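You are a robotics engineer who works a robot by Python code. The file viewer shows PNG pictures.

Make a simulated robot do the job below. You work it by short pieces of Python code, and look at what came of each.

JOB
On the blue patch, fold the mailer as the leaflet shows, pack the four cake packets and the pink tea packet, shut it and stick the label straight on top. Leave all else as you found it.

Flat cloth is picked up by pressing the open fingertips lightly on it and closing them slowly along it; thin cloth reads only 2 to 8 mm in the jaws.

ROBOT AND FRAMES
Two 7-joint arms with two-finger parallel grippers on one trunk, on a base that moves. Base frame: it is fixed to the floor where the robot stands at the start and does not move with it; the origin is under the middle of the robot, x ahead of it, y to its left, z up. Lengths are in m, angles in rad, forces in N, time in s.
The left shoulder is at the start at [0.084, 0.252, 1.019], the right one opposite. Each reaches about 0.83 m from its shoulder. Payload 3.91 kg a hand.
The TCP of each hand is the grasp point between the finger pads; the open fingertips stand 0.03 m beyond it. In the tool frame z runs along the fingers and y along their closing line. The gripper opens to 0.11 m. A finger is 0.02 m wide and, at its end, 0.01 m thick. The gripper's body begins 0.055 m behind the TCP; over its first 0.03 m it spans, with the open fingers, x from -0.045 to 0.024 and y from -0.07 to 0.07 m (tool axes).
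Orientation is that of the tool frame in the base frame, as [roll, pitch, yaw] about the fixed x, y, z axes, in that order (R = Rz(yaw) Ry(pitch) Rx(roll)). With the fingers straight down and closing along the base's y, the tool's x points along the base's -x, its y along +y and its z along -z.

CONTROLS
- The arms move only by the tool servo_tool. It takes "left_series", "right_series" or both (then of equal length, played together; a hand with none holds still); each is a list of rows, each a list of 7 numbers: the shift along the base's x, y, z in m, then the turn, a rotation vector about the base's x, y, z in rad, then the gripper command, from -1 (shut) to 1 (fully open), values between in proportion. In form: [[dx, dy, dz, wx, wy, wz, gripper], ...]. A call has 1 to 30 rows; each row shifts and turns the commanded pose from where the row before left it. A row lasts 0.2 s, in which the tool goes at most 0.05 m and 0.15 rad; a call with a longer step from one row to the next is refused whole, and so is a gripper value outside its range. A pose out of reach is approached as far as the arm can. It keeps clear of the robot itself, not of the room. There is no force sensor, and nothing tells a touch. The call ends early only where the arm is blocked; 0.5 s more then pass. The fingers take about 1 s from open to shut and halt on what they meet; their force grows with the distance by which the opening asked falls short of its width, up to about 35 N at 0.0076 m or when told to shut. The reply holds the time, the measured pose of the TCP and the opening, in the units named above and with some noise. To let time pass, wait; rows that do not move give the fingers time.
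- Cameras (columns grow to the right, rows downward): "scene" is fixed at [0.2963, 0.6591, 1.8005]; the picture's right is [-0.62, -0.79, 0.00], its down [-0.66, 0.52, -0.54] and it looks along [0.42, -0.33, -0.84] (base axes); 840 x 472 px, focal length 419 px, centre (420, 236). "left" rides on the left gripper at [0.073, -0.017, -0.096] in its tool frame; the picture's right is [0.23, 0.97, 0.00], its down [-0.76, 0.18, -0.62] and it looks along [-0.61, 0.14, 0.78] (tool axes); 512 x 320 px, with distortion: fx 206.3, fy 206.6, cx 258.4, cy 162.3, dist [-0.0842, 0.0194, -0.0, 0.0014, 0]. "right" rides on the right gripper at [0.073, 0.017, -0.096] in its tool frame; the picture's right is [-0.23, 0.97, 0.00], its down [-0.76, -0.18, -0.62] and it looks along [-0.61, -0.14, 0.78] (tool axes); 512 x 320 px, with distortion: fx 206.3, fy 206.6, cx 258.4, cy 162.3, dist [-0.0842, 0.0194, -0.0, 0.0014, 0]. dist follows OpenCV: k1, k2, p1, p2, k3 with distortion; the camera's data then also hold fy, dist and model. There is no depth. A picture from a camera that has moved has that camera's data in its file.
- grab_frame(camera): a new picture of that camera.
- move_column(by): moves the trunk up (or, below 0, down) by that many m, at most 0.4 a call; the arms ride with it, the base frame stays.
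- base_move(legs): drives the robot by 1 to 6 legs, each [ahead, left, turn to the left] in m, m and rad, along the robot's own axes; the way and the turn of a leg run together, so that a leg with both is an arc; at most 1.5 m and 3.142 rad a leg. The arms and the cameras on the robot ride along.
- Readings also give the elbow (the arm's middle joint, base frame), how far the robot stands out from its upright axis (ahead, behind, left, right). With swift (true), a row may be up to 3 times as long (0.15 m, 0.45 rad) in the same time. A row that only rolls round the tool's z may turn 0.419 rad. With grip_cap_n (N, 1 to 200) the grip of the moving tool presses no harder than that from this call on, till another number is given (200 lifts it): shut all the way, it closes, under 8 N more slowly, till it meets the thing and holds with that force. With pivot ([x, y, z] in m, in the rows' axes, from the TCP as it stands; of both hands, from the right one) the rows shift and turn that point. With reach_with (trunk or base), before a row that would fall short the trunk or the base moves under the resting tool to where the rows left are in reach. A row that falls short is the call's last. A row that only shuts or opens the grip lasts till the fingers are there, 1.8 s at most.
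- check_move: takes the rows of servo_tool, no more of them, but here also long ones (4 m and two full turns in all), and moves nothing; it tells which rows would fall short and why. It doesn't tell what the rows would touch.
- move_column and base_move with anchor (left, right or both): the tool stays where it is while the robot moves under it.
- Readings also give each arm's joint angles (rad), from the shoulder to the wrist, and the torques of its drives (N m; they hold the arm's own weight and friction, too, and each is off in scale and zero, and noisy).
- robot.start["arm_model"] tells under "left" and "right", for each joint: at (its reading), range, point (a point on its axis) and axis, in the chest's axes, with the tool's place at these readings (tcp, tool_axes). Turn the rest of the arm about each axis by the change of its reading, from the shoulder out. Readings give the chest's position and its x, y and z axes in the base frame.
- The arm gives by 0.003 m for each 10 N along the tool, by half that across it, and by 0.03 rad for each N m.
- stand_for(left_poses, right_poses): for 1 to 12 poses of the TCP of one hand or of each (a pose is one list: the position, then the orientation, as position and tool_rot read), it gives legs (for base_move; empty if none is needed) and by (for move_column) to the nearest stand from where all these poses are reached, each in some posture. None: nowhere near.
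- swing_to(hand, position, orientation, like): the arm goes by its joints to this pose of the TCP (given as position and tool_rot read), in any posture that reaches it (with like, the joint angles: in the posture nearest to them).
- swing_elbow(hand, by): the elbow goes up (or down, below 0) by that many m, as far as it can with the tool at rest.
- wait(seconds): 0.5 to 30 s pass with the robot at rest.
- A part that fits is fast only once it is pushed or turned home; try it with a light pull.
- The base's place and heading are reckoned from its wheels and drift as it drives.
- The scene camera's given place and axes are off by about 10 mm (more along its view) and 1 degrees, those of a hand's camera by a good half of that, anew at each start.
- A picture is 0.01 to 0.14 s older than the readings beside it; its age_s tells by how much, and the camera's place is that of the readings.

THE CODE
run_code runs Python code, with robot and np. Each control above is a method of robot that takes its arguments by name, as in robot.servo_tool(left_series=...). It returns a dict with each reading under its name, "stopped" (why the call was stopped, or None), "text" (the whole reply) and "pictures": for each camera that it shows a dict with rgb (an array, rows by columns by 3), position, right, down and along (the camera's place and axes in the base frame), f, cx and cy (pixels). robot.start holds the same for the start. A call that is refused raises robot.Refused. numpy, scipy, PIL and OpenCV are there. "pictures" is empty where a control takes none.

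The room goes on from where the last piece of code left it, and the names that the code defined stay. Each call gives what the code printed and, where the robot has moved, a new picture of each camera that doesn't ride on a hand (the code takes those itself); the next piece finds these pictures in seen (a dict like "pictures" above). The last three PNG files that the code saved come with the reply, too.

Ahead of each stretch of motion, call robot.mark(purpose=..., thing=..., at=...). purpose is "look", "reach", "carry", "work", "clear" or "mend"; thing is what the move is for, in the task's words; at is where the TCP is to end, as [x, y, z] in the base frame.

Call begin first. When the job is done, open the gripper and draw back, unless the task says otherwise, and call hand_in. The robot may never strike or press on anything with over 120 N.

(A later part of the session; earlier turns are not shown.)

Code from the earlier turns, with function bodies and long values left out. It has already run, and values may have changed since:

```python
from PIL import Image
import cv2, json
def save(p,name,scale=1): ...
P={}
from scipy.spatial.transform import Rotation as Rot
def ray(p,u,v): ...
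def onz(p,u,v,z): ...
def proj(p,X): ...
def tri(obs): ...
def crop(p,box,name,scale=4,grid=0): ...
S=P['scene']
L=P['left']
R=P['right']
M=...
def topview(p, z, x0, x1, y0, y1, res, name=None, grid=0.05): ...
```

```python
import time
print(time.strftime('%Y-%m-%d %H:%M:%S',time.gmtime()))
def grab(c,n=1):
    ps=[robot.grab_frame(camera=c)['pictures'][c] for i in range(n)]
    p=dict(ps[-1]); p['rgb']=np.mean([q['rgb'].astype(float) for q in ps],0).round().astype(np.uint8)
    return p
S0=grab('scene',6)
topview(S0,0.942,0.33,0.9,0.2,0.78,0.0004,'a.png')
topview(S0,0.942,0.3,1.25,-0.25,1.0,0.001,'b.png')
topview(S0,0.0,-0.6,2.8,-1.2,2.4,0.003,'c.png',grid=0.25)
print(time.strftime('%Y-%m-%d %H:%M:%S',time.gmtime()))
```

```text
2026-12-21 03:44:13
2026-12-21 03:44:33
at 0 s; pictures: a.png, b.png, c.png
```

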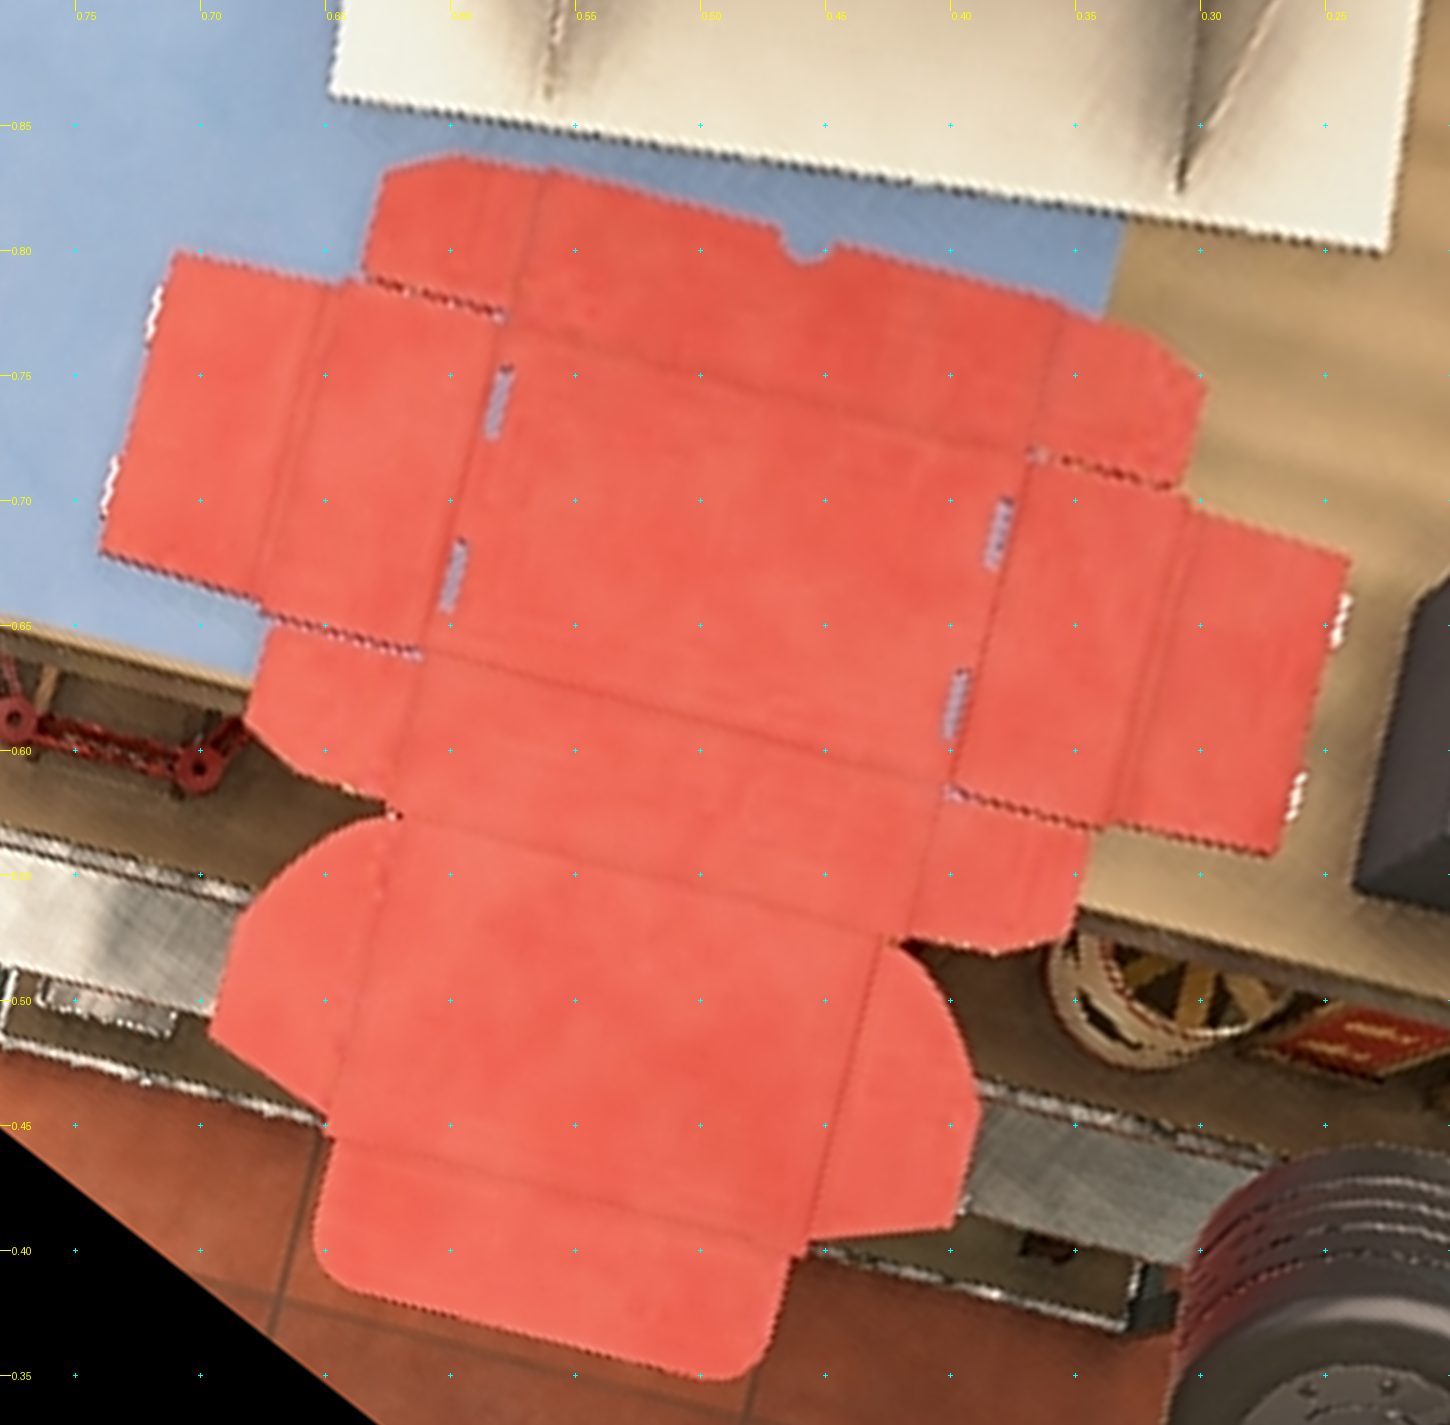

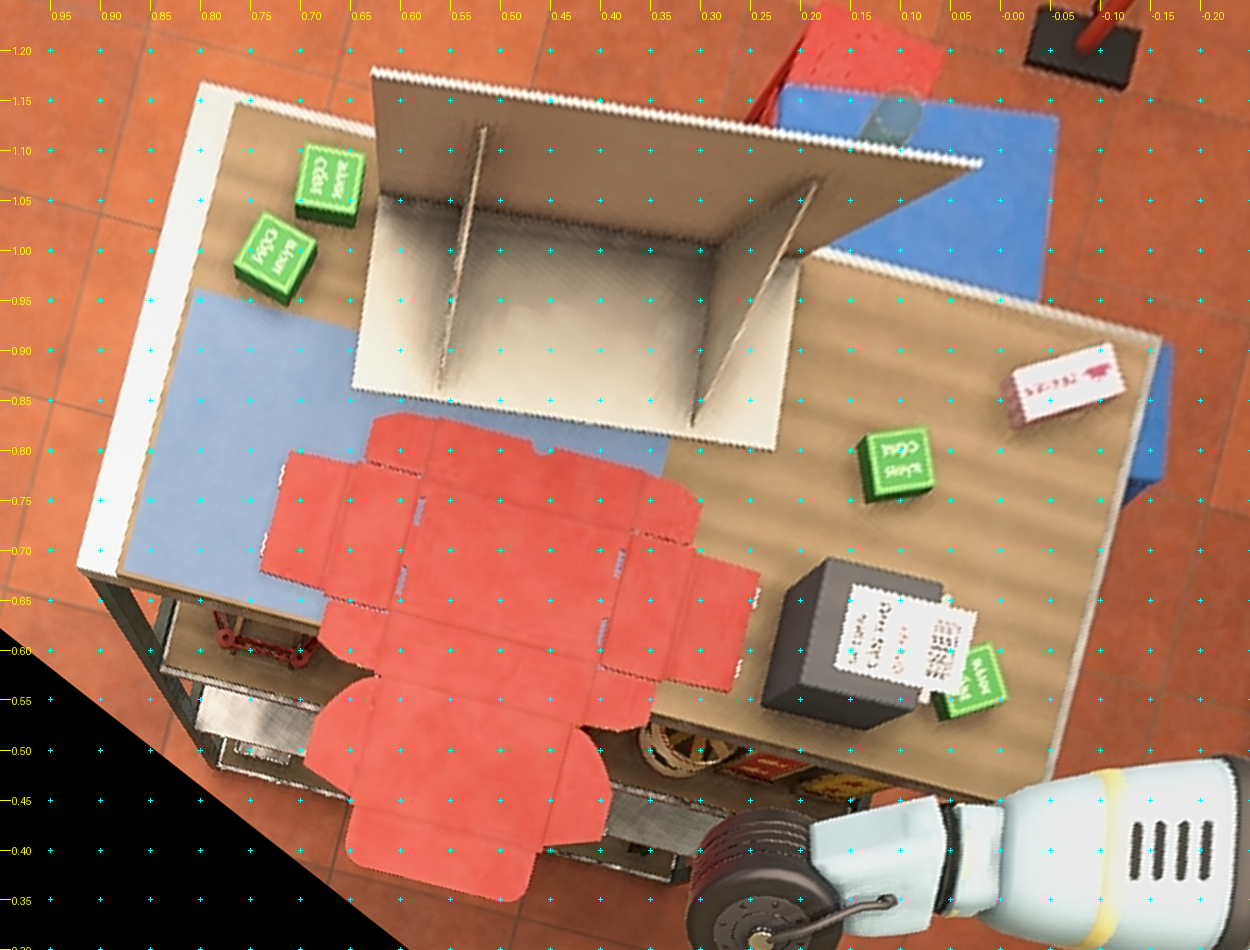

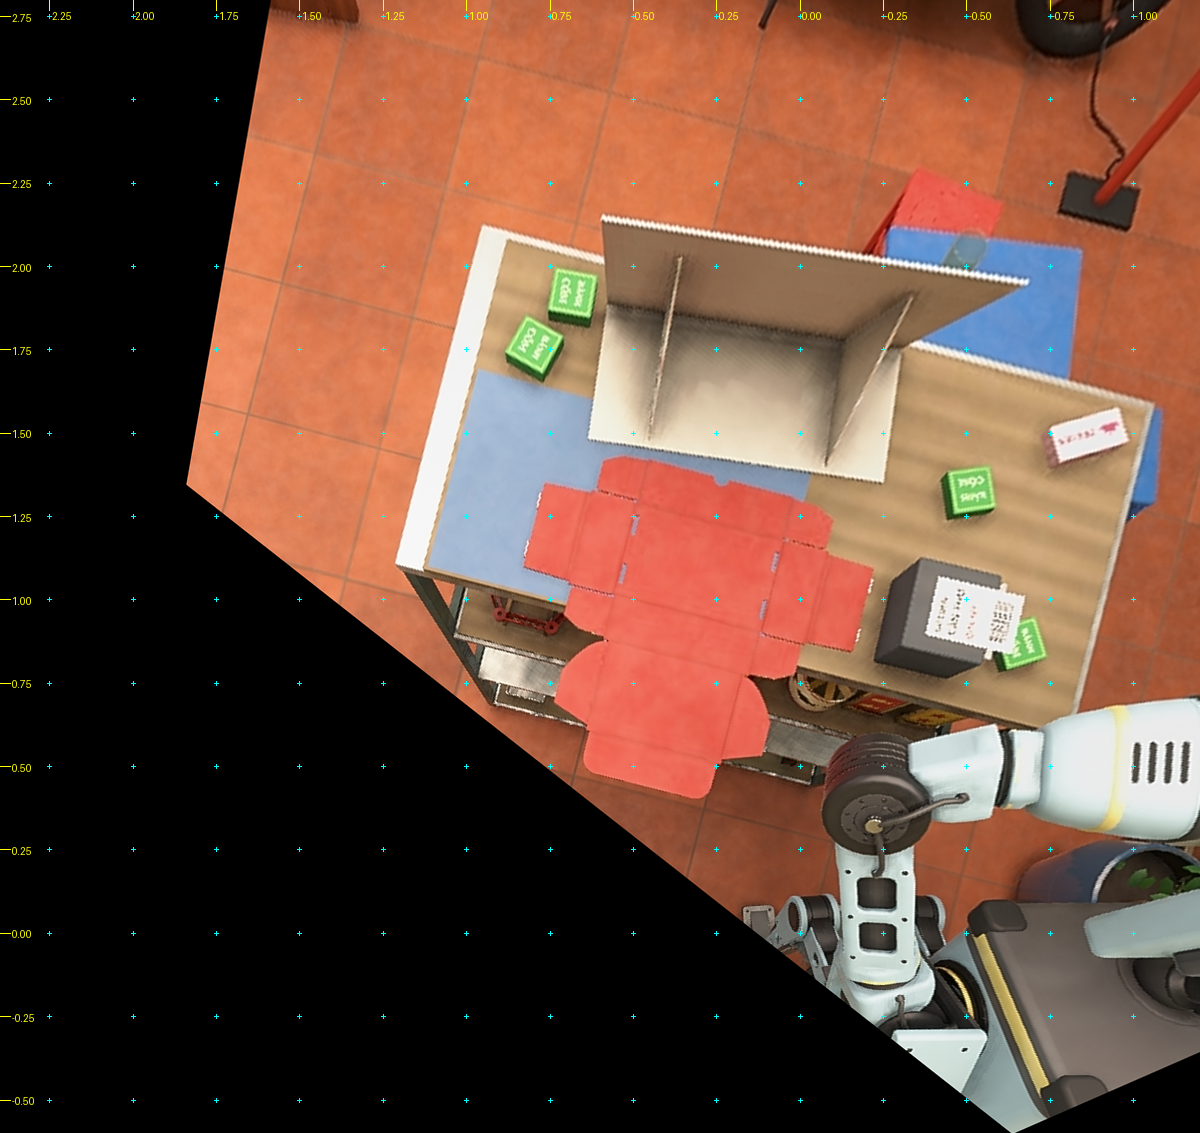

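```python
L0=grab('left',3)
topview(L0,0.0,-0.8,2.8,-1.0,3.0,0.003,'a.png',grid=0.25)
crop(L0,(400,0,512,320),'b.png',4,20)
print(robot.start['stands out'])
```

```text
[0.438, 0.318, 0.427, 0.504]
at 0 s; pictures: a.png, b.png
```

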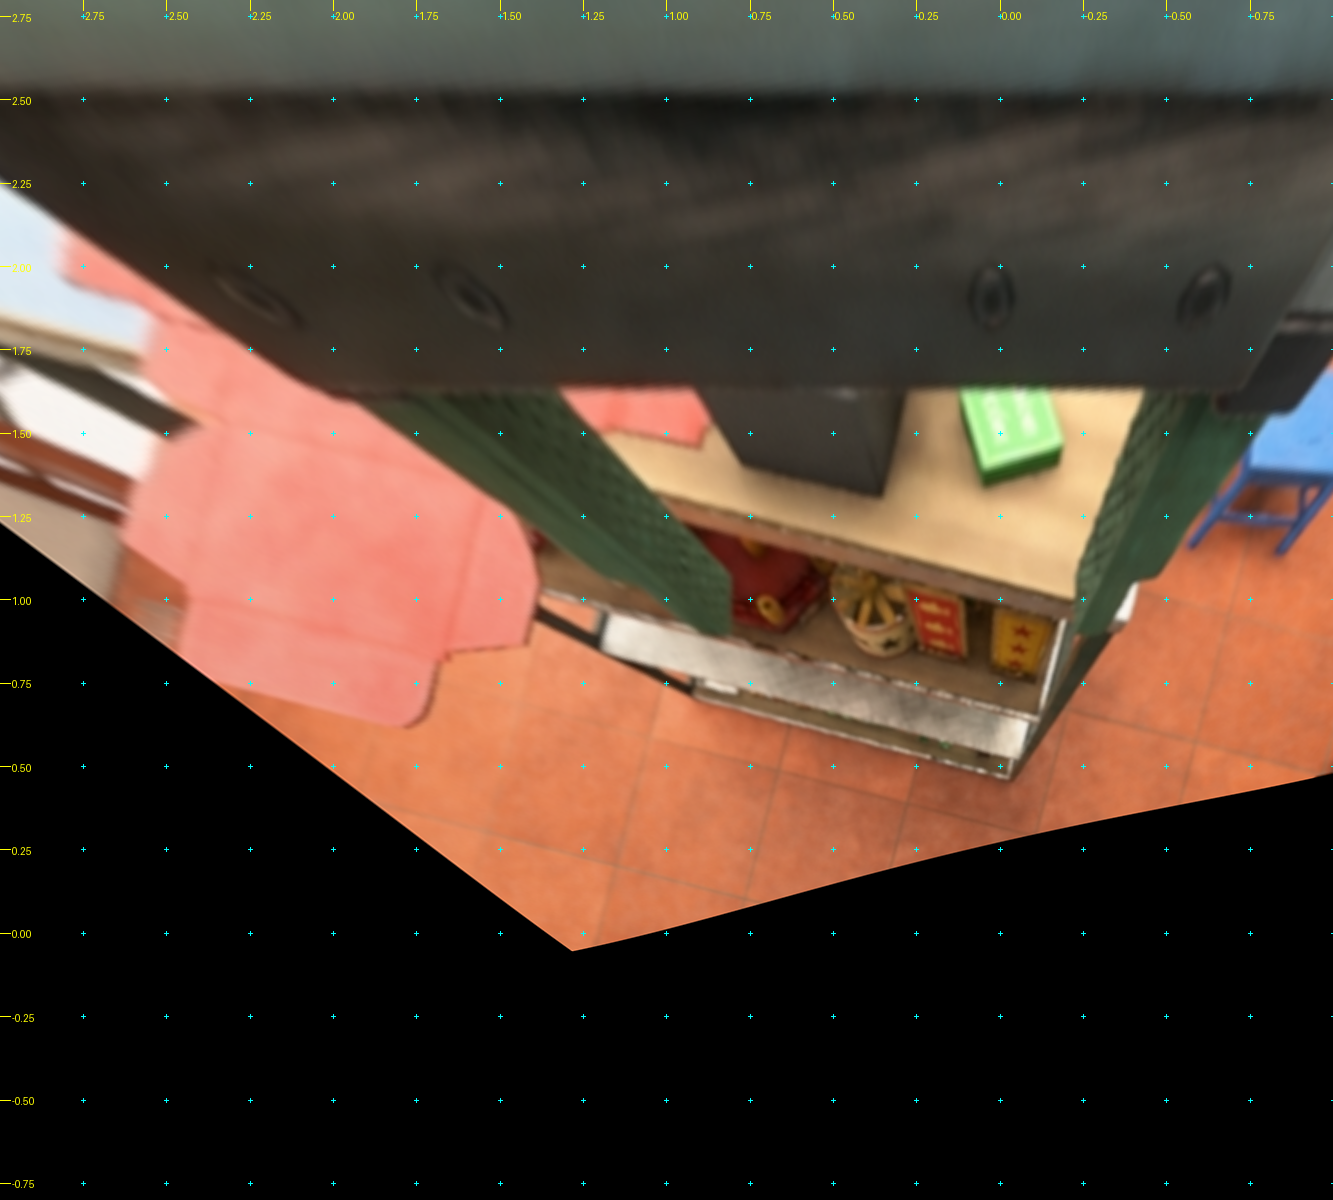

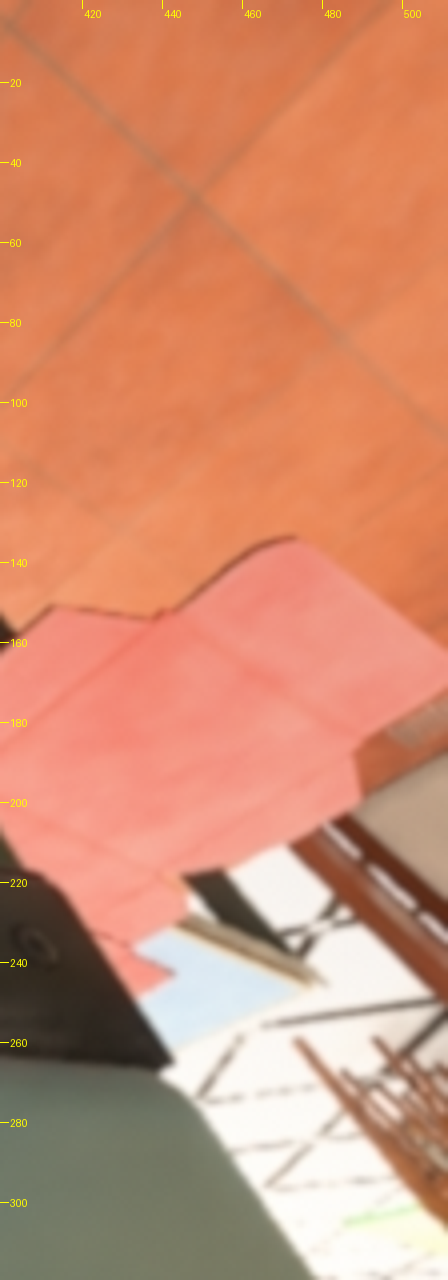

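```python
from scipy.optimize import least_squares
AM=robot.start['arm_model']
def rv(v): return Rot.from_rotvec(v).as_matrix()
def rpy2R(r): return Rot.from_euler('xyz',r).as_matrix()
def R2rpy(R): return Rot.from_matrix(R).as_euler('xyz')
def axang(a,t):
    K=np.array([[0,-a[2],a[1]],[a[2],0,-a[0]],[-a[1],a[0],0]])
    return np.eye(3)+np.sin(t)*K+(1-np.cos(t))*K@K
_A={h:dict(at=np.array(AM[h]['at']),pt=np.array(AM[h]['point']),ax=np.array(AM[h]['axis'])/np.linalg.norm(AM[h]['axis'],axis=1)[:,None],tcp=np.array(AM[h]['tcp']),R=np.array(AM[h]['tool_axes']).T,rng=np.array(AM[h]['range'])) for h in AM}
def fk_chest(h,q,full=False):
    A=_A[h];R=np.eye(3);t=np.zeros(3);pts=[];axs=[]
    for i in range(7):
        pts.append(R@A['pt'][i]+t);axs.append(R@A['ax'][i])
        Ri=axang(A['ax'][i],q[i]-A['at'][i]);ti=A['pt'][i]-Ri@A['pt'][i]
        t=R@ti+t;R=R@Ri
    if full: return R@A['tcp']+t,R@A['R'],np.array(pts),np.array(axs)
    return R@A['tcp']+t,R@A['R']
def chest(r): return np.array(r['chest position']),np.array(r['chest axes']).T
r0=robot.start
c,C=chest(r0)
for h in ['left','right']:
    p,R_=fk_chest(h,r0[h+'_joint angles']);print(C@p+c,R2rpy(C@R_),r0[h+'_position'])
robot.mark(purpose='look',thing='leaflet',at=[1.2,0.5,1.25])
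last=robot.move_column(by=0.2)
print(last['text'])
```

```text
[0.355  0.0871 1.1467] [3.1408 0.0005 3.1409] [0.3561, 0.0855, 1.1466]
[ 0.3918 -0.181   1.1657] [-3.1395 -0.0001  3.1414] [0.3915, -0.1823, 1.1652]
clock: 3.0
left_position: [0.3571, 0.0866, 1.3448]
left_tool_rot: [-3.14, -0.004, 3.141]
left_finger_gap: 0.11
left_joint angles: [2.36, 0.394, -1.237, 1.648, -0.995, 2.011, -1.672]
left_joint torques: [10.52, 0.58, 7.83, -3.66, 0.15, 0.01, -0.03]
left_elbow: [0.3045, 0.3537, 1.3881]
right_position: [0.3934, -0.1818, 1.3653]
right_tool_rot: [-3.141, 0.001, 3.139]
right_finger_gap: 0.1101
right_joint angles: [2.524, 0.606, -1.477, 1.576, -0.963, 2.012, -2.004]
right_joint torques: [15.13, -4.29, 5.49, -4.26, 0.04, -0.14, -0.13]
right_elbow: [0.2575, -0.4176, 1.4074]
trunk travel left (down, up): [-0.479, 0.036]
robot x, y, heading: [0.001, 0.0005, 0.003]
stands out: [0.442, 0.28, 0.426, 0.487]
chest position: [0.0145, -0.0007, 1.2291]
chest axes: [[0.9627, 0.0, -0.2705], [0.0, 1.0, 0.0], [0.2705, 0.0, 0.9627]]
at 3 s; pictures: scene
```

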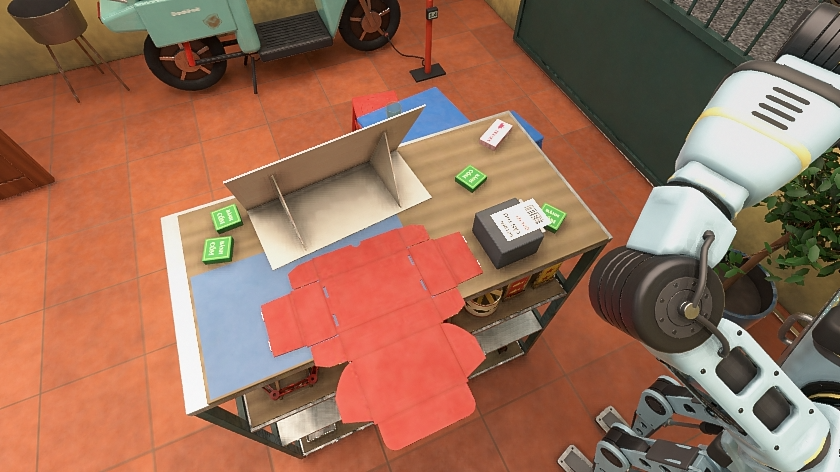

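```python
def V(t):
    if abs(t)<1e-6: return np.eye(2)
    return np.array([[np.sin(t)/t,-(1-np.cos(t))/t],[(1-np.cos(t))/t,np.sin(t)/t]])
def R2(t): return np.array([[np.cos(t),-np.sin(t)],[np.sin(t),np.cos(t)]])
def legs_for(start,wps):
    cur=np.array(start,float);legs=[];path=[]
    for w in wps:
        w=np.array(w,float);dt=(w[2]-cur[2]+np.pi)%(2*np.pi)-np.pi
        d=np.linalg.solve(V(dt),R2(cur[2]).T@(w[:2]-cur[:2]))
        legs.append([float(d[0]),float(d[1]),float(dt)])
        for s in np.linspace(0,1,20): path.append([*(cur[:2]+R2(cur[2])@V(dt*s)@d*s),cur[2]+dt*s])
        cur=w
    return legs,np.array(path)
S1=grab('scene',2)
TC=np.array([onz(S1,u,v,0.94)[:2] for u,v in [(187,414),(161.5,218),(509,110.5),(611,238)]]);print(TC)
def dist_poly(p,poly):
    ds=[]
    for a,b in zip(poly,np.roll(poly,-1,0)):
        t=np.clip((p-a)@(b-a)/((b-a)@(b-a)),0,1);ds.append(np.linalg.norm(p-a-t*(b-a)))
    return min(ds)
D=np.pi/180
legs,path=legs_for(last['robot x, y, heading'],[(0.12,0.95,-20*D),(0.95,1.42,-90*D),(1.63,0.80,-160*D)])
print(np.array(legs)); print([round(dist_poly(p[:2],TC),2) for p in path[::3]])
print(path[::4])
```

```text
[[ 0.6835  0.9227]
 [ 1.1667  0.7974]
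 [ 0.9108 -0.1641]
 [ 0.4343 -0.0388]]
[[-0.0465  0.9608 -0.3521]
 [ 0.097   1.0112 -1.2217]
 [ 0.1255  0.972  -1.2217]]
[np.float64(0.44), np.float64(0.47), np.float64(0.5), np.float64(0.53), np.float64(0.55), np.float64(0.55), np.float64(0.55), np.float64(0.54), np.float64(0.49), np.float64(0.46), np.float64(0.45), np.float64(0.47), np.float64(0.51), np.float64(0.55), np.float64(0.55), np.float64(0.54), np.float64(0.5), np.float64(0.46), np.float64(0.44), np.float64(0.45)]
[[ 0.001   0.0005  0.003 ]
 [-0.0019  0.2029 -0.0711]
 [ 0.0102  0.405  -0.1452]
 [ 0.0372  0.6057 -0.2194]
 [ 0.0791  0.8038 -0.2935]
 [ 0.12    0.95   -0.3491]
 [ 0.2357  1.1292 -0.6063]
 [ 0.3931  1.273  -0.8635]
 [ 0.582   1.3721 -1.1207]
 [ 0.7899  1.4199 -1.3779]
 [ 0.95    1.42   -1.5708]
 [ 1.149   1.3677 -1.828 ]
 [ 1.3281  1.2665 -2.0852]
 [ 1.4757  1.1231 -2.3424]
 [ 1.5818  0.9468 -2.5996]]
at 3 s; pictures: none, as the robot has not moved
```

```python
robot.mark(purpose='look',thing='leaflet',at=[1.2,0.5,1.25])
last=robot.base_move(legs=legs)
print(last['text'])
```

```text
clock: 29.0
left_position: [1.3241, 0.6552, 1.3462]
left_tool_rot: [-3.14, 0.0, 0.357]
left_finger_gap: 0.11
left_joint angles: [2.363, 0.393, -1.236, 1.648, -0.995, 2.012, -1.669]
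left_joint torques: [9.97, 0.86, 7.73, -3.29, 0.06, -0.08, -0.03]
left_elbow: [1.4657, 0.4206, 1.39]
right_position: [1.1963, 0.8937, 1.3667]
right_tool_rot: [-3.14, -0.001, 0.356]
right_finger_gap: 0.1101
right_joint angles: [2.524, 0.606, -1.477, 1.574, -0.96, 2.016, -2.002]
right_joint torques: [14.59, -3.89, 5.5, -4.36, -0.06, -0.2, -0.15]
right_elbow: [1.2396, 1.1591, 1.4093]
trunk travel left (down, up): [-0.478, 0.036]
robot x, y, heading: [1.6269, 0.8636, -2.779]
stands out: [0.44, 0.28, 0.425, 0.487]
chest position: [1.6146, 0.8565, 1.2293]
chest axes: [[-0.9022, -0.3371, -0.2691], [0.35, -0.9367, -0.0002], [-0.252, -0.0944, 0.9631]]
cut short: leg 2, 3
at 29 s; pictures: scene
```

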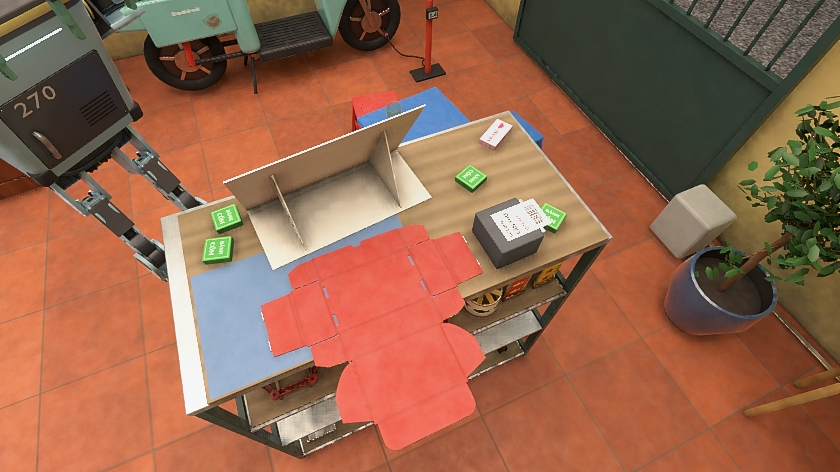

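```python
Lp=grab('left');Rp=grab('right')
save(Lp,'left.png',2.5);save(Rp,'right.png',2.5)
print(last['stopped'])
```

```text
None
at 29 s; pictures: left.png, right.png
```

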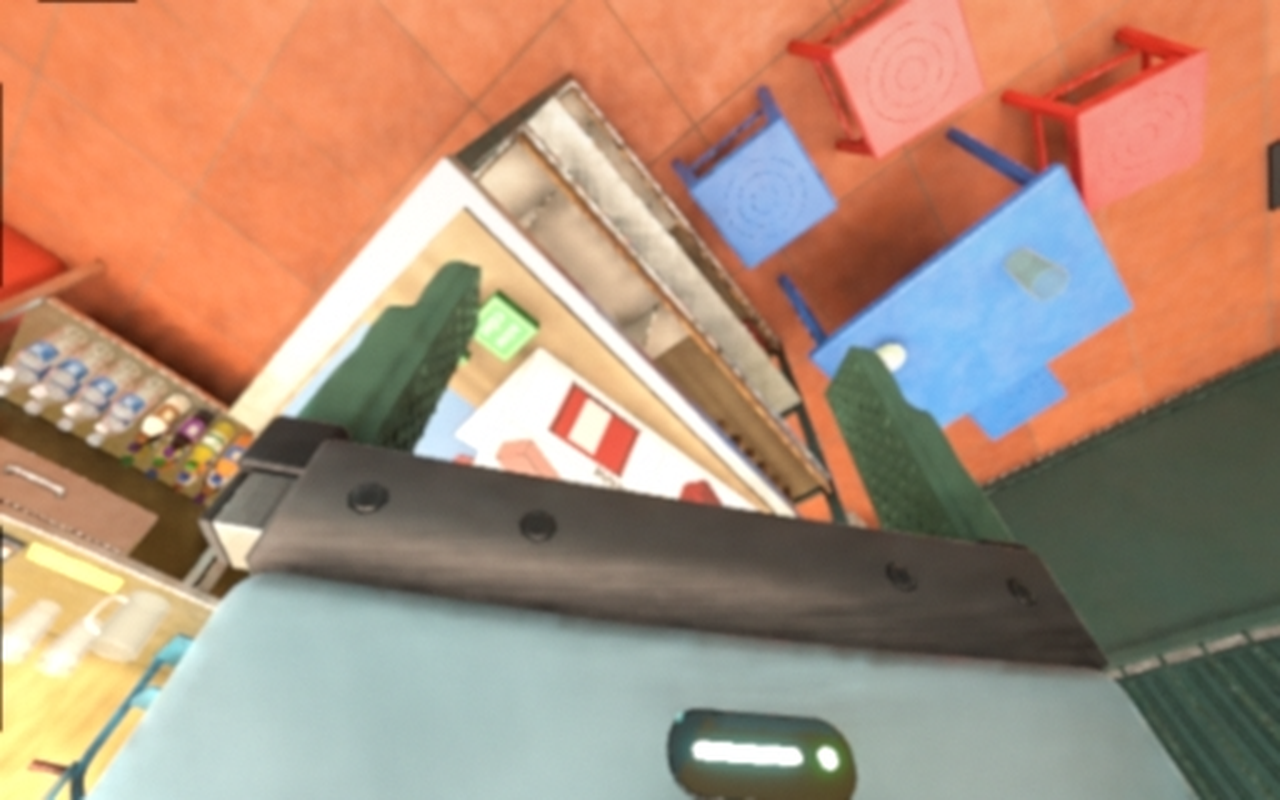

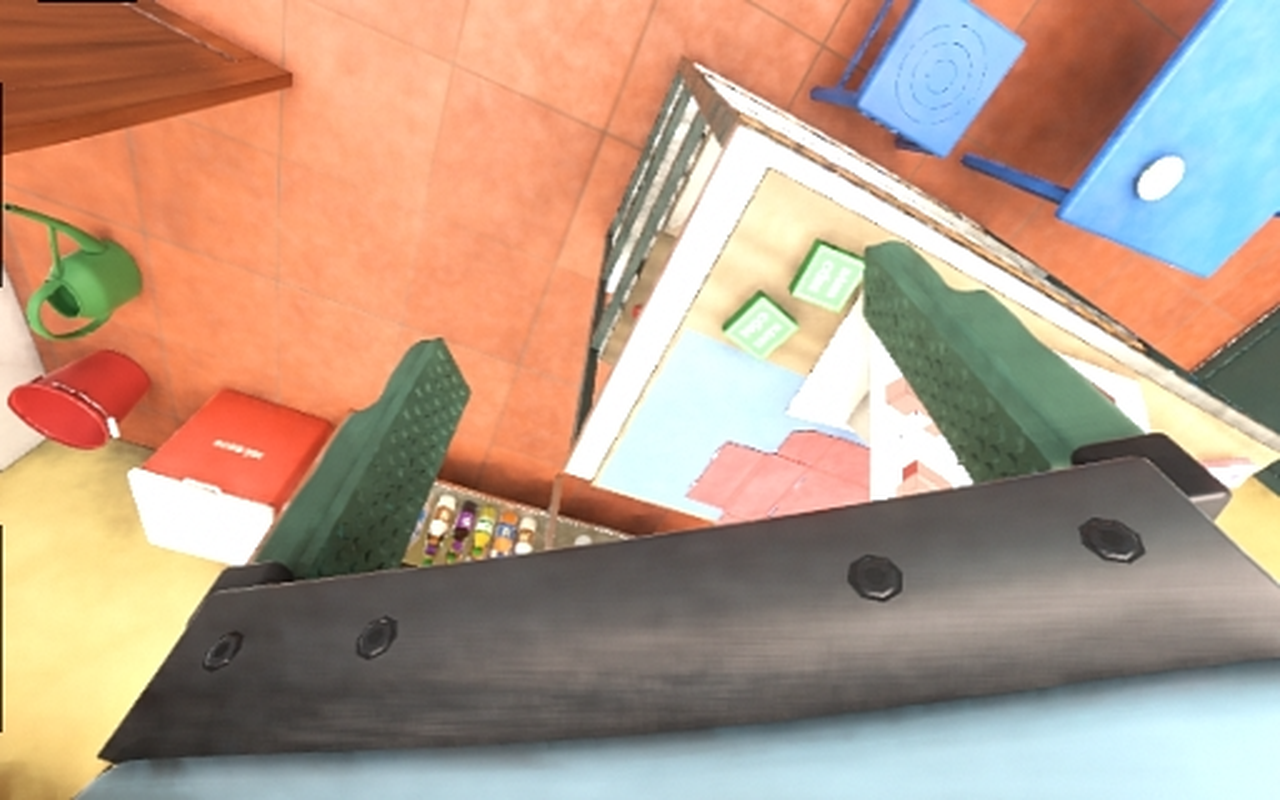

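```python
from scipy.spatial.transform import Slerp
def pose(h,r=None):
    r=r or last
    return np.array(r[h+'_position']),rpy2R(r[h+'_tool_rot'])
CMD={h:[*pose(h),1.0] for h in ['left','right']}
def sync(h=None):
    for k in ([h] if h else ['left','right']):
        CMD[k][0],CMD[k][1]=pose(k)
def gap2g(w): return float(np.clip(w/0.055-1,-1,1))
def interp(a,b,n):
    w=Rot.from_matrix(b[1]@a[1].T).as_rotvec()
    return [[a[0]+(np.array(b[0])-a[0])*s,rv(w*s)@a[1],a[2]+(b[2]-a[2])*s] for s in np.arange(1,n+1)/n]
def nsteps(a,b,v=0.045,w=0.14):
    return max(1,int(np.ceil(np.linalg.norm(np.array(b[0])-a[0])/v-1e-9)),int(np.ceil(np.linalg.norm(Rot.from_matrix(b[1]@a[1].T).as_rotvec())/w-1e-9)))
def path_of(h,wps,v=0.045,w=0.14,start=None):
    cur=start or CMD[h];out=[]
    for wp in wps:
        b=[np.array(cur[0] if wp[0] is None else wp[0],float),cur[1] if wp[1] is None else wp[1],cur[2] if (len(wp)<3 or wp[2] is None) else wp[2]]
        vv=wp[3] if len(wp)>3 else v
        out+=interp(cur,b,nsteps(cur,b,vv,w));cur=b
    return out
def rows_of(h,pp,start=None):
    cur=start or CMD[h];rows=[]
    for b in pp:
        rows.append([*map(float,b[0]-cur[0]),*map(float,Rot.from_matrix(b[1]@cur[1].T).as_rotvec()),float(b[2])]);cur=b
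    return rows
def brief(r):
    s='t=%.1f stopped=%s'%(r['clock'],r['stopped'])
    for h in ['left','right']:
        p,R_=pose(h,r)
        s+='\n %s p=%s err(mm)=%s rot_err=%s gap=%.4f q=%s tq=%s'%(h,p,np.round((p-CMD[h][0])*1000,1),np.round(Rot.from_matrix(R_@CMD[h][1].T).as_rotvec(),3),r[h+'_finger_gap'],np.round(r[h+'_joint angles'],2),np.round(r[h+'_joint torques'],1))
    extra=[l for l in r['text'].split('\n') if not any(l.startswith(k) for k in ['clock','left_','right_','trunk travel','robot x','stands out','chest '])]
    return s+('\n '+' | '.join(extra) if extra else '')
def play(left=None,right=None,quiet=False,**kw):
    global last
    n=max(len(left or []),len(right or []))
    P={h:(list(p)+[p[-1]]*(n-len(p))) for h,p in [('left',left),('right',right)] if p}
    for i in range(0,n,30):
        args={h+'_series':rows_of(h,p[i:i+30]) for h,p in P.items()}
        last=robot.servo_tool(**args,**kw)
        for h,p in P.items(): CMD[h]=list(p[i:i+30][-1])
        if last['stopped']:
            print('STOPPED',last['stopped']);break
    if not quiet: print(brief(last))
    return last
def check(left=None,right=None):
    n=max(len(left or []),len(right or []))
    P={h:(list(p)+[p[-1]]*(n-len(p))) for h,p in [('left',left),('right',right)] if p}
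    if n>30:
        idx=np.unique(np.round(np.linspace(0,n-1,30)).astype(int));P={h:[p[i] for i in idx] for h,p in P.items()}
    r=robot.check_move(**{h+'_series':rows_of(h,p) for h,p in P.items()})
    return r['text']
def frame(z,x=None,y=None):
    z=np.array(z,float);z/=np.linalg.norm(z)
    if x is not None:
        x=np.array(x,float);x=x-z*(x@z);x/=np.linalg.norm(x);y=np.cross(z,x)
    else:
        y=np.array(y,float);y=y-z*(y@z);y/=np.linalg.norm(y);x=np.cross(y,z)
    return np.c_[x,y,z]
print(onz(Lp,765/2.5,190/2.5,0.25), onz(Lp,445/2.5,158/2.5,0.94), onz(Rp,740/2.5,125/2.5,0.94),onz(Lp,541/2.5,349/2.5,0.94))
print(tri([(Lp,445/2.5,158/2.5),(Rp,740/2.5,125/2.5)]))
```

```text
[1.259 0.296 0.25 ] [1.1938 0.794  0.94  ] [1.1946 0.8089 0.94  ] [1.0559 0.6248 0.94  ]
(array([1.1869, 0.8014, 0.912 ]), [0.004269917353488183, 0.004269917353488519])
at 29 s; pictures: none, as the robot has not moved
```

```python
CAMP={'left':np.array([0.073,-0.017,-0.096]),'right':np.array([0.073,0.017,-0.096])}
cen=np.array([0.985,0.415,1.07]);n=np.array([0.866,-0.03,0.50]);n/=np.linalg.norm(n)
cam=cen+0.33*n
A=frame([-0.326,0.073,1.01],y=[0.23,0.97,0])  # line of sight, picture right in tool axes
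B=frame(-n,y=[-0.14,-0.99,0])
Rl=B@A.T
pl=cam-Rl@CAMP['left'];print(pl,R2rpy(Rl),Rl)
sync()
pp=path_of('left',[(pl,Rl)])
print(len(pp),check(left=pp))
```

```text
[1.151  0.4113 1.2131] [ 2.8798  0.6884 -0.4031] [[ 0.7103 -0.2277 -0.666 ]
 [-0.303  -0.953   0.0027]
 [-0.6353  0.1999 -0.7459]]
8 every row is in reach
at 29 s; pictures: scene
```

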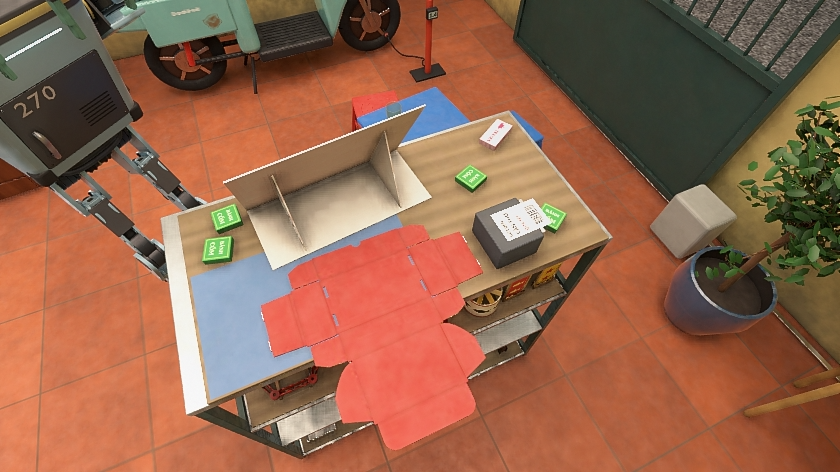

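```python
robot.mark(purpose='look',thing='leaflet',at=list(map(float,pl)))
play(left=pp)
Lp=grab('left',4)
im=Image.fromarray(Lp['rgb']).rotate(180).resize((1536,960),Image.BICUBIC);im.save('left.png')
```

```text
t=31.1 stopped=None
 left p=[1.1507 0.4108 1.2168] err(mm)=[-0.3 -0.5  3.7] rot_err=[-0.001  0.    -0.002] gap=0.1100 q=[ 2.14  0.9  -1.56  1.67 -1.68  1.13 -2.97] tq=[11.1 -0.7 10.6 -1.2 -0.5 -0.4 -0.1]
 right p=[1.1958 0.8942 1.3666] err(mm)=[-0.5  0.5 -0.1] rot_err=[0. 0. 0.] gap=0.1101 q=[ 2.54  0.6  -1.47  1.57 -0.96  2.02 -2.  ] tq=[13.8 -4.1  4.9 -4.2 -0.1 -0.2 -0.2]
 left joints allow a turn about the tool's z of: [0.0, -5.934]
at 31 s; pictures: scene, left.png
```

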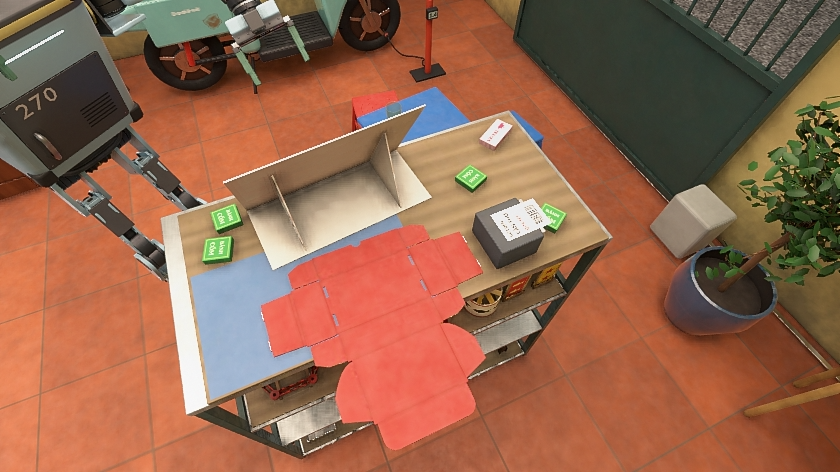

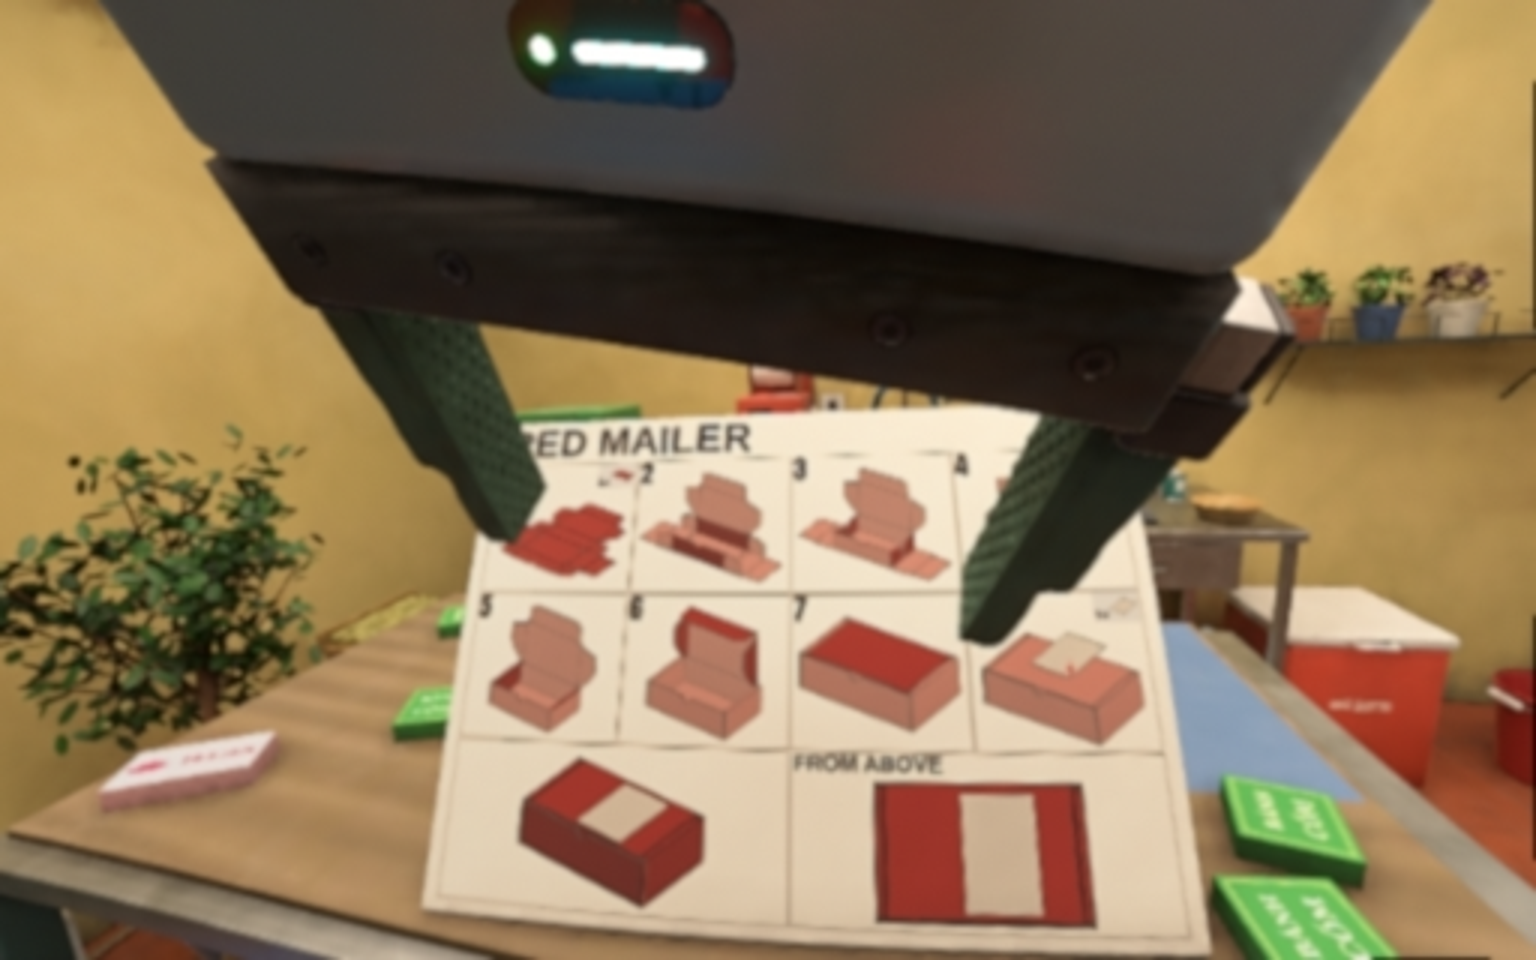

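```python
Lp1=Lp
b0=np.array([1.028,0.412,0.94]);up=np.array([-0.143,0.02,0.26]);nrm=np.cross([0.13,0.99,0],up);nrm/=np.linalg.norm(nrm);print(nrm)
cen=b0+0.66*up
n=nrm+np.array([0,0.05,-0.1]);n/=np.linalg.norm(n)
cam=cen+0.215*n
al=np.array([-0.61,0.14,0.78]);dn=np.array([-0.76,0.18,-0.62])
A=frame(al-0.5*dn,y=[0.23,0.97,0])
B=frame(-n,y=[-0.14,-0.99,0])
Rl=B@A.T
pl=cam-Rl@CAMP['left']
for s in [-1,1]:
    tip=pl+Rl@np.array([0,s*0.06,0.03]);print(tip,(tip-b0)@nrm)
pp=path_of('left',[(pl,Rl)])
t=check(left=pp);print(t)
if 'every row' in t:
    robot.mark(purpose='look',thing='leaflet',at=list(map(float,pl)))
    play(left=pp)
    Lp=grab('left',4)
    im=Image.fromarray(Lp['rgb']).rotate(180).resize((1536,960),Image.BICUBIC);im.save('left.png')
```

```text
[ 0.8668 -0.1138  0.4855]
[0.997  0.4797 1.1724] 0.07818681627857775
[0.9713 0.3653 1.1978] 0.08133757471098242
left hand would fall short: row 3, 4 (row 3: joint 7 at its end (1 is at the shoulder); short by 0.03 m and 0.052 rad; another posture of the arm reaches the last pose; with reach_with the robot looks for a place from which the rows are in reach)
at 31 s; pictures: scene
```

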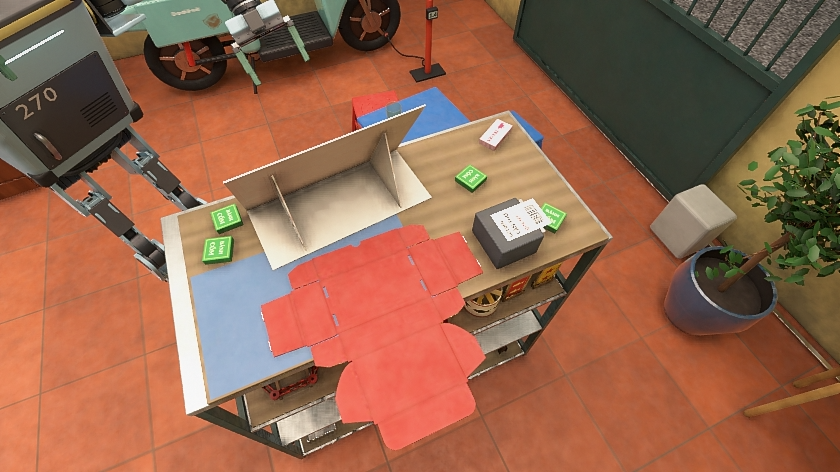

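```python
for roll,side in [(-0.15,0.05),(-0.25,0.1),(-0.3,0.2),(-0.45,0.2)]:
    n=nrm+np.array([0,side,-0.05]);n/=np.linalg.norm(n)
    cam=cen+0.215*n
    B=rv(-n*roll)@frame(-n,y=[-0.14,-0.99,0])
    Rl=B@A.T;pl=cam-Rl@CAMP['left']
    pp=path_of('left',[(pl,Rl)])
    t=check(left=pp);print(roll,side,t)
    if 'every row' in t: break
print([((pl+Rl@np.array([0,s*0.06,0.03]))-b0)@nrm for s in [-1,1]])
if 'every row' in t:
    robot.mark(purpose='look',thing='leaflet',at=list(map(float,pl)))
    play(left=pp)
    Lp=grab('left',4)
    im=Image.fromarray(Lp['rgb']).rotate(180).resize((1536,960),Image.BICUBIC);im.save('left.png')
```

```text
-0.15 0.05 left hand would fall short: row 3, 4 (row 3: joint 7 at its end (1 is at the shoulder); short by 0.03 m and 0.052 rad; another posture of the arm reaches the last pose; with reach_with the robot looks for a place from which the rows are in reach)
-0.25 0.1 every row is in reach
[np.float64(0.0750951849188106), np.float64(0.08190469473929965)]
t=32.4 stopped=None
 left p=[1.0024 0.414  1.206 ] err(mm)=[-1.8  0.3  0.7] rot_err=[-0.002 -0.002  0.001] gap=0.1100 q=[ 1.98  0.52 -1.49  1.07 -1.67  0.87 -2.99] tq=[14.2 -0.1  8.8  0.2 -0.  -0.7  0.1]
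 right p=[1.1945 0.8926 1.3661] err(mm)=[-1.8 -1.1 -0.6] rot_err=[0. 0. 0.] gap=0.1101 q=[ 2.52  0.61 -1.48  1.57 -0.96  2.01 -2.  ] tq=[14.7 -3.9  5.2 -4.1 -0.  -0.3 -0.2]
 left joints allow a turn about the tool's z of: [0.0, -6.109]
at 32 s; pictures: scene, left.png
```

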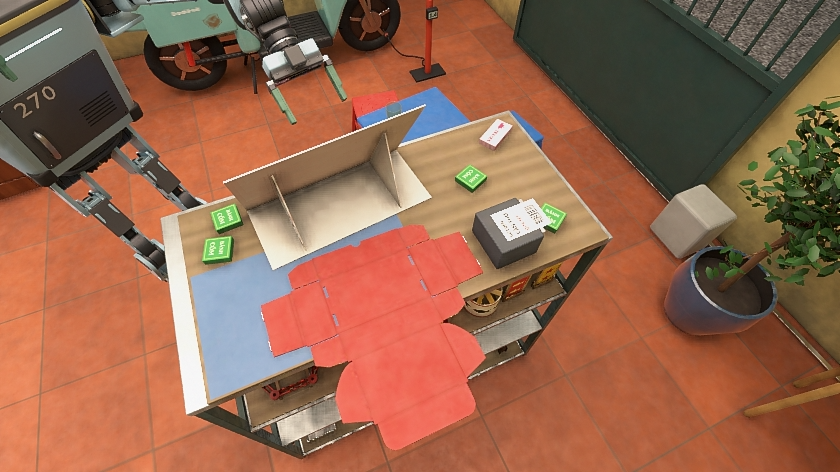

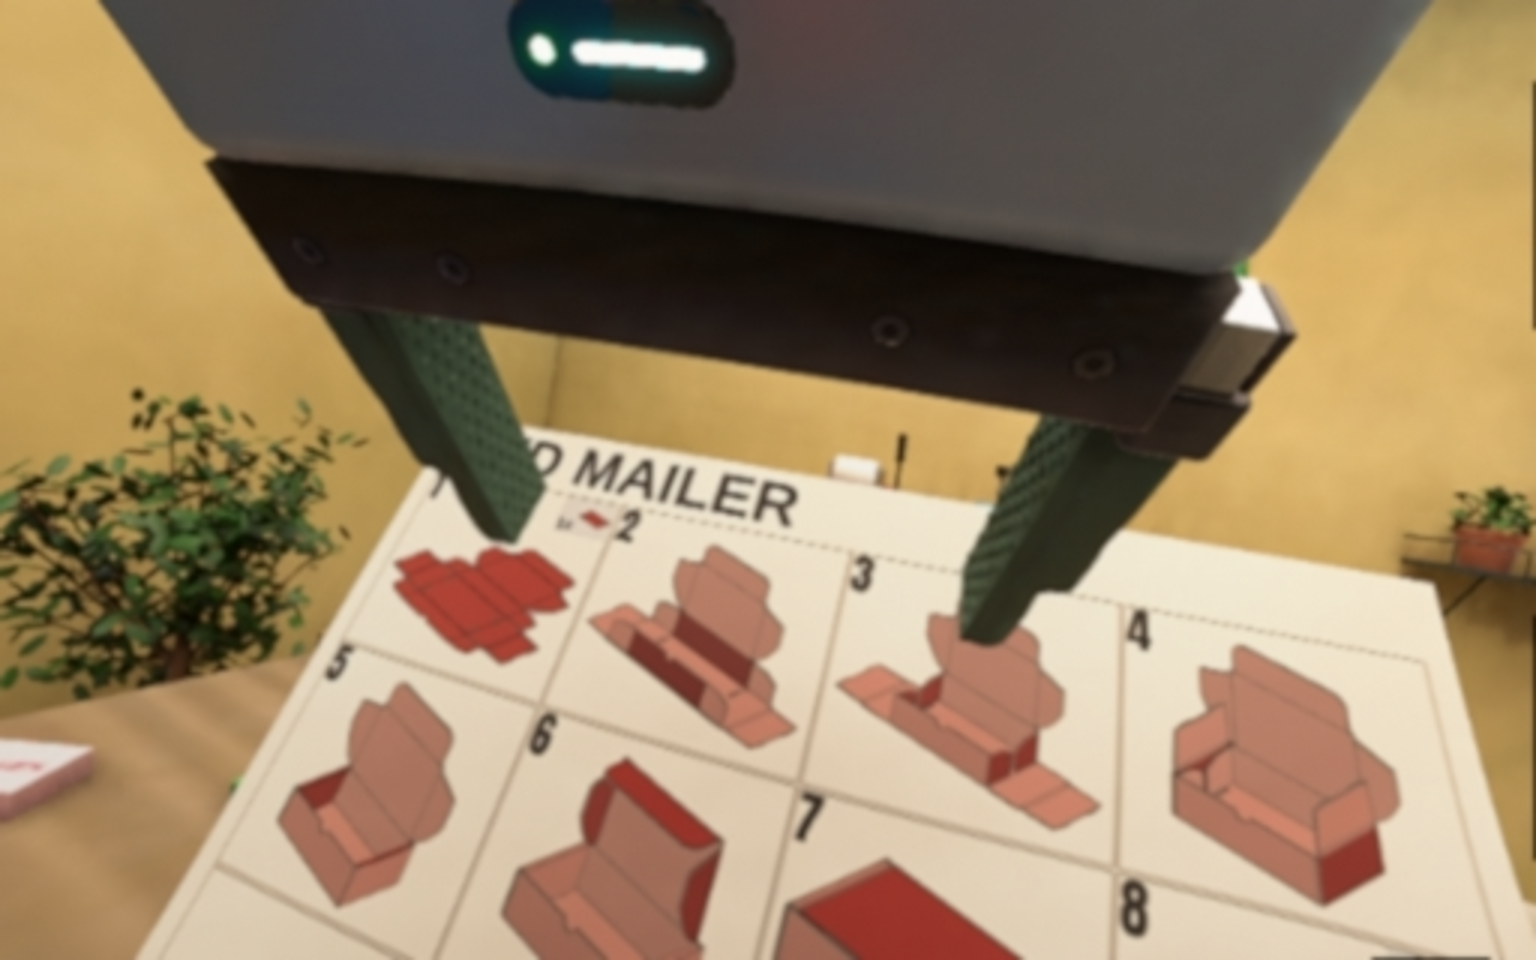

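```python
Lp2=Lp
def undist_pts(p,uv):
    K=np.array([[p['f'],0,p['cx']],[0,p['fy'],p['cy']],[0,0,1]])
    return cv2.undistortPoints(np.array(uv,float).reshape(-1,1,2),K,np.array(p['dist'],float)).reshape(-1,2)
def rect(p,src,dst,size):
    src=np.array([[511-(u/3-0.33),319-(v/3-0.33)] for u,v in src])
    H,_=cv2.findHomography(np.array(dst,float),undist_pts(p,src))
    X,Y=np.meshgrid(np.arange(size[0]),np.arange(size[1]))
    q=np.c_[X.ravel(),Y.ravel(),np.ones(X.size)]@H.T;q=q[:,:2]/q[:,2:]
    W=p['position']+np.outer(q[:,0],p['right'])+np.outer(q[:,1],p['down'])+p['along']
    uv=proj(p,W).astype(np.float32)
    im=cv2.remap(p['rgb'],uv[:,0].reshape(X.shape),uv[:,1].reshape(X.shape),cv2.INTER_CUBIC)
    im=cv2.addWeighted(im,2.0,cv2.GaussianBlur(im,(0,0),5),-1.0,0)
    return Image.fromarray(im)
g=lambda i,j:(30+i*380,130+j*330)
rect(Lp1,[(790,456),(953,453),(790,592),(630,592),(790,747),(616,743),(975,750),(1162,754),(462,738)],[g(2,0),g(3,0),g(2,1),g(1,1),g(2,2),g(1,2),g(3,2),g(4,2),g(0,2)],(1600,1180)).save('a.png')
rect(Lp2,[(617,508),(850,552),(1122,604),(1425,660),(540,707),(800,780),(1116,870),(350,643),(218,864)],[g(1,0),g(2,0),g(3,0),g(4,0),g(1,1),g(2,1),g(3,1),g(0,1),g(0,2)],(1600,820)).save('b.png')
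```

```text
at 32 s; pictures: a.png, b.png
```

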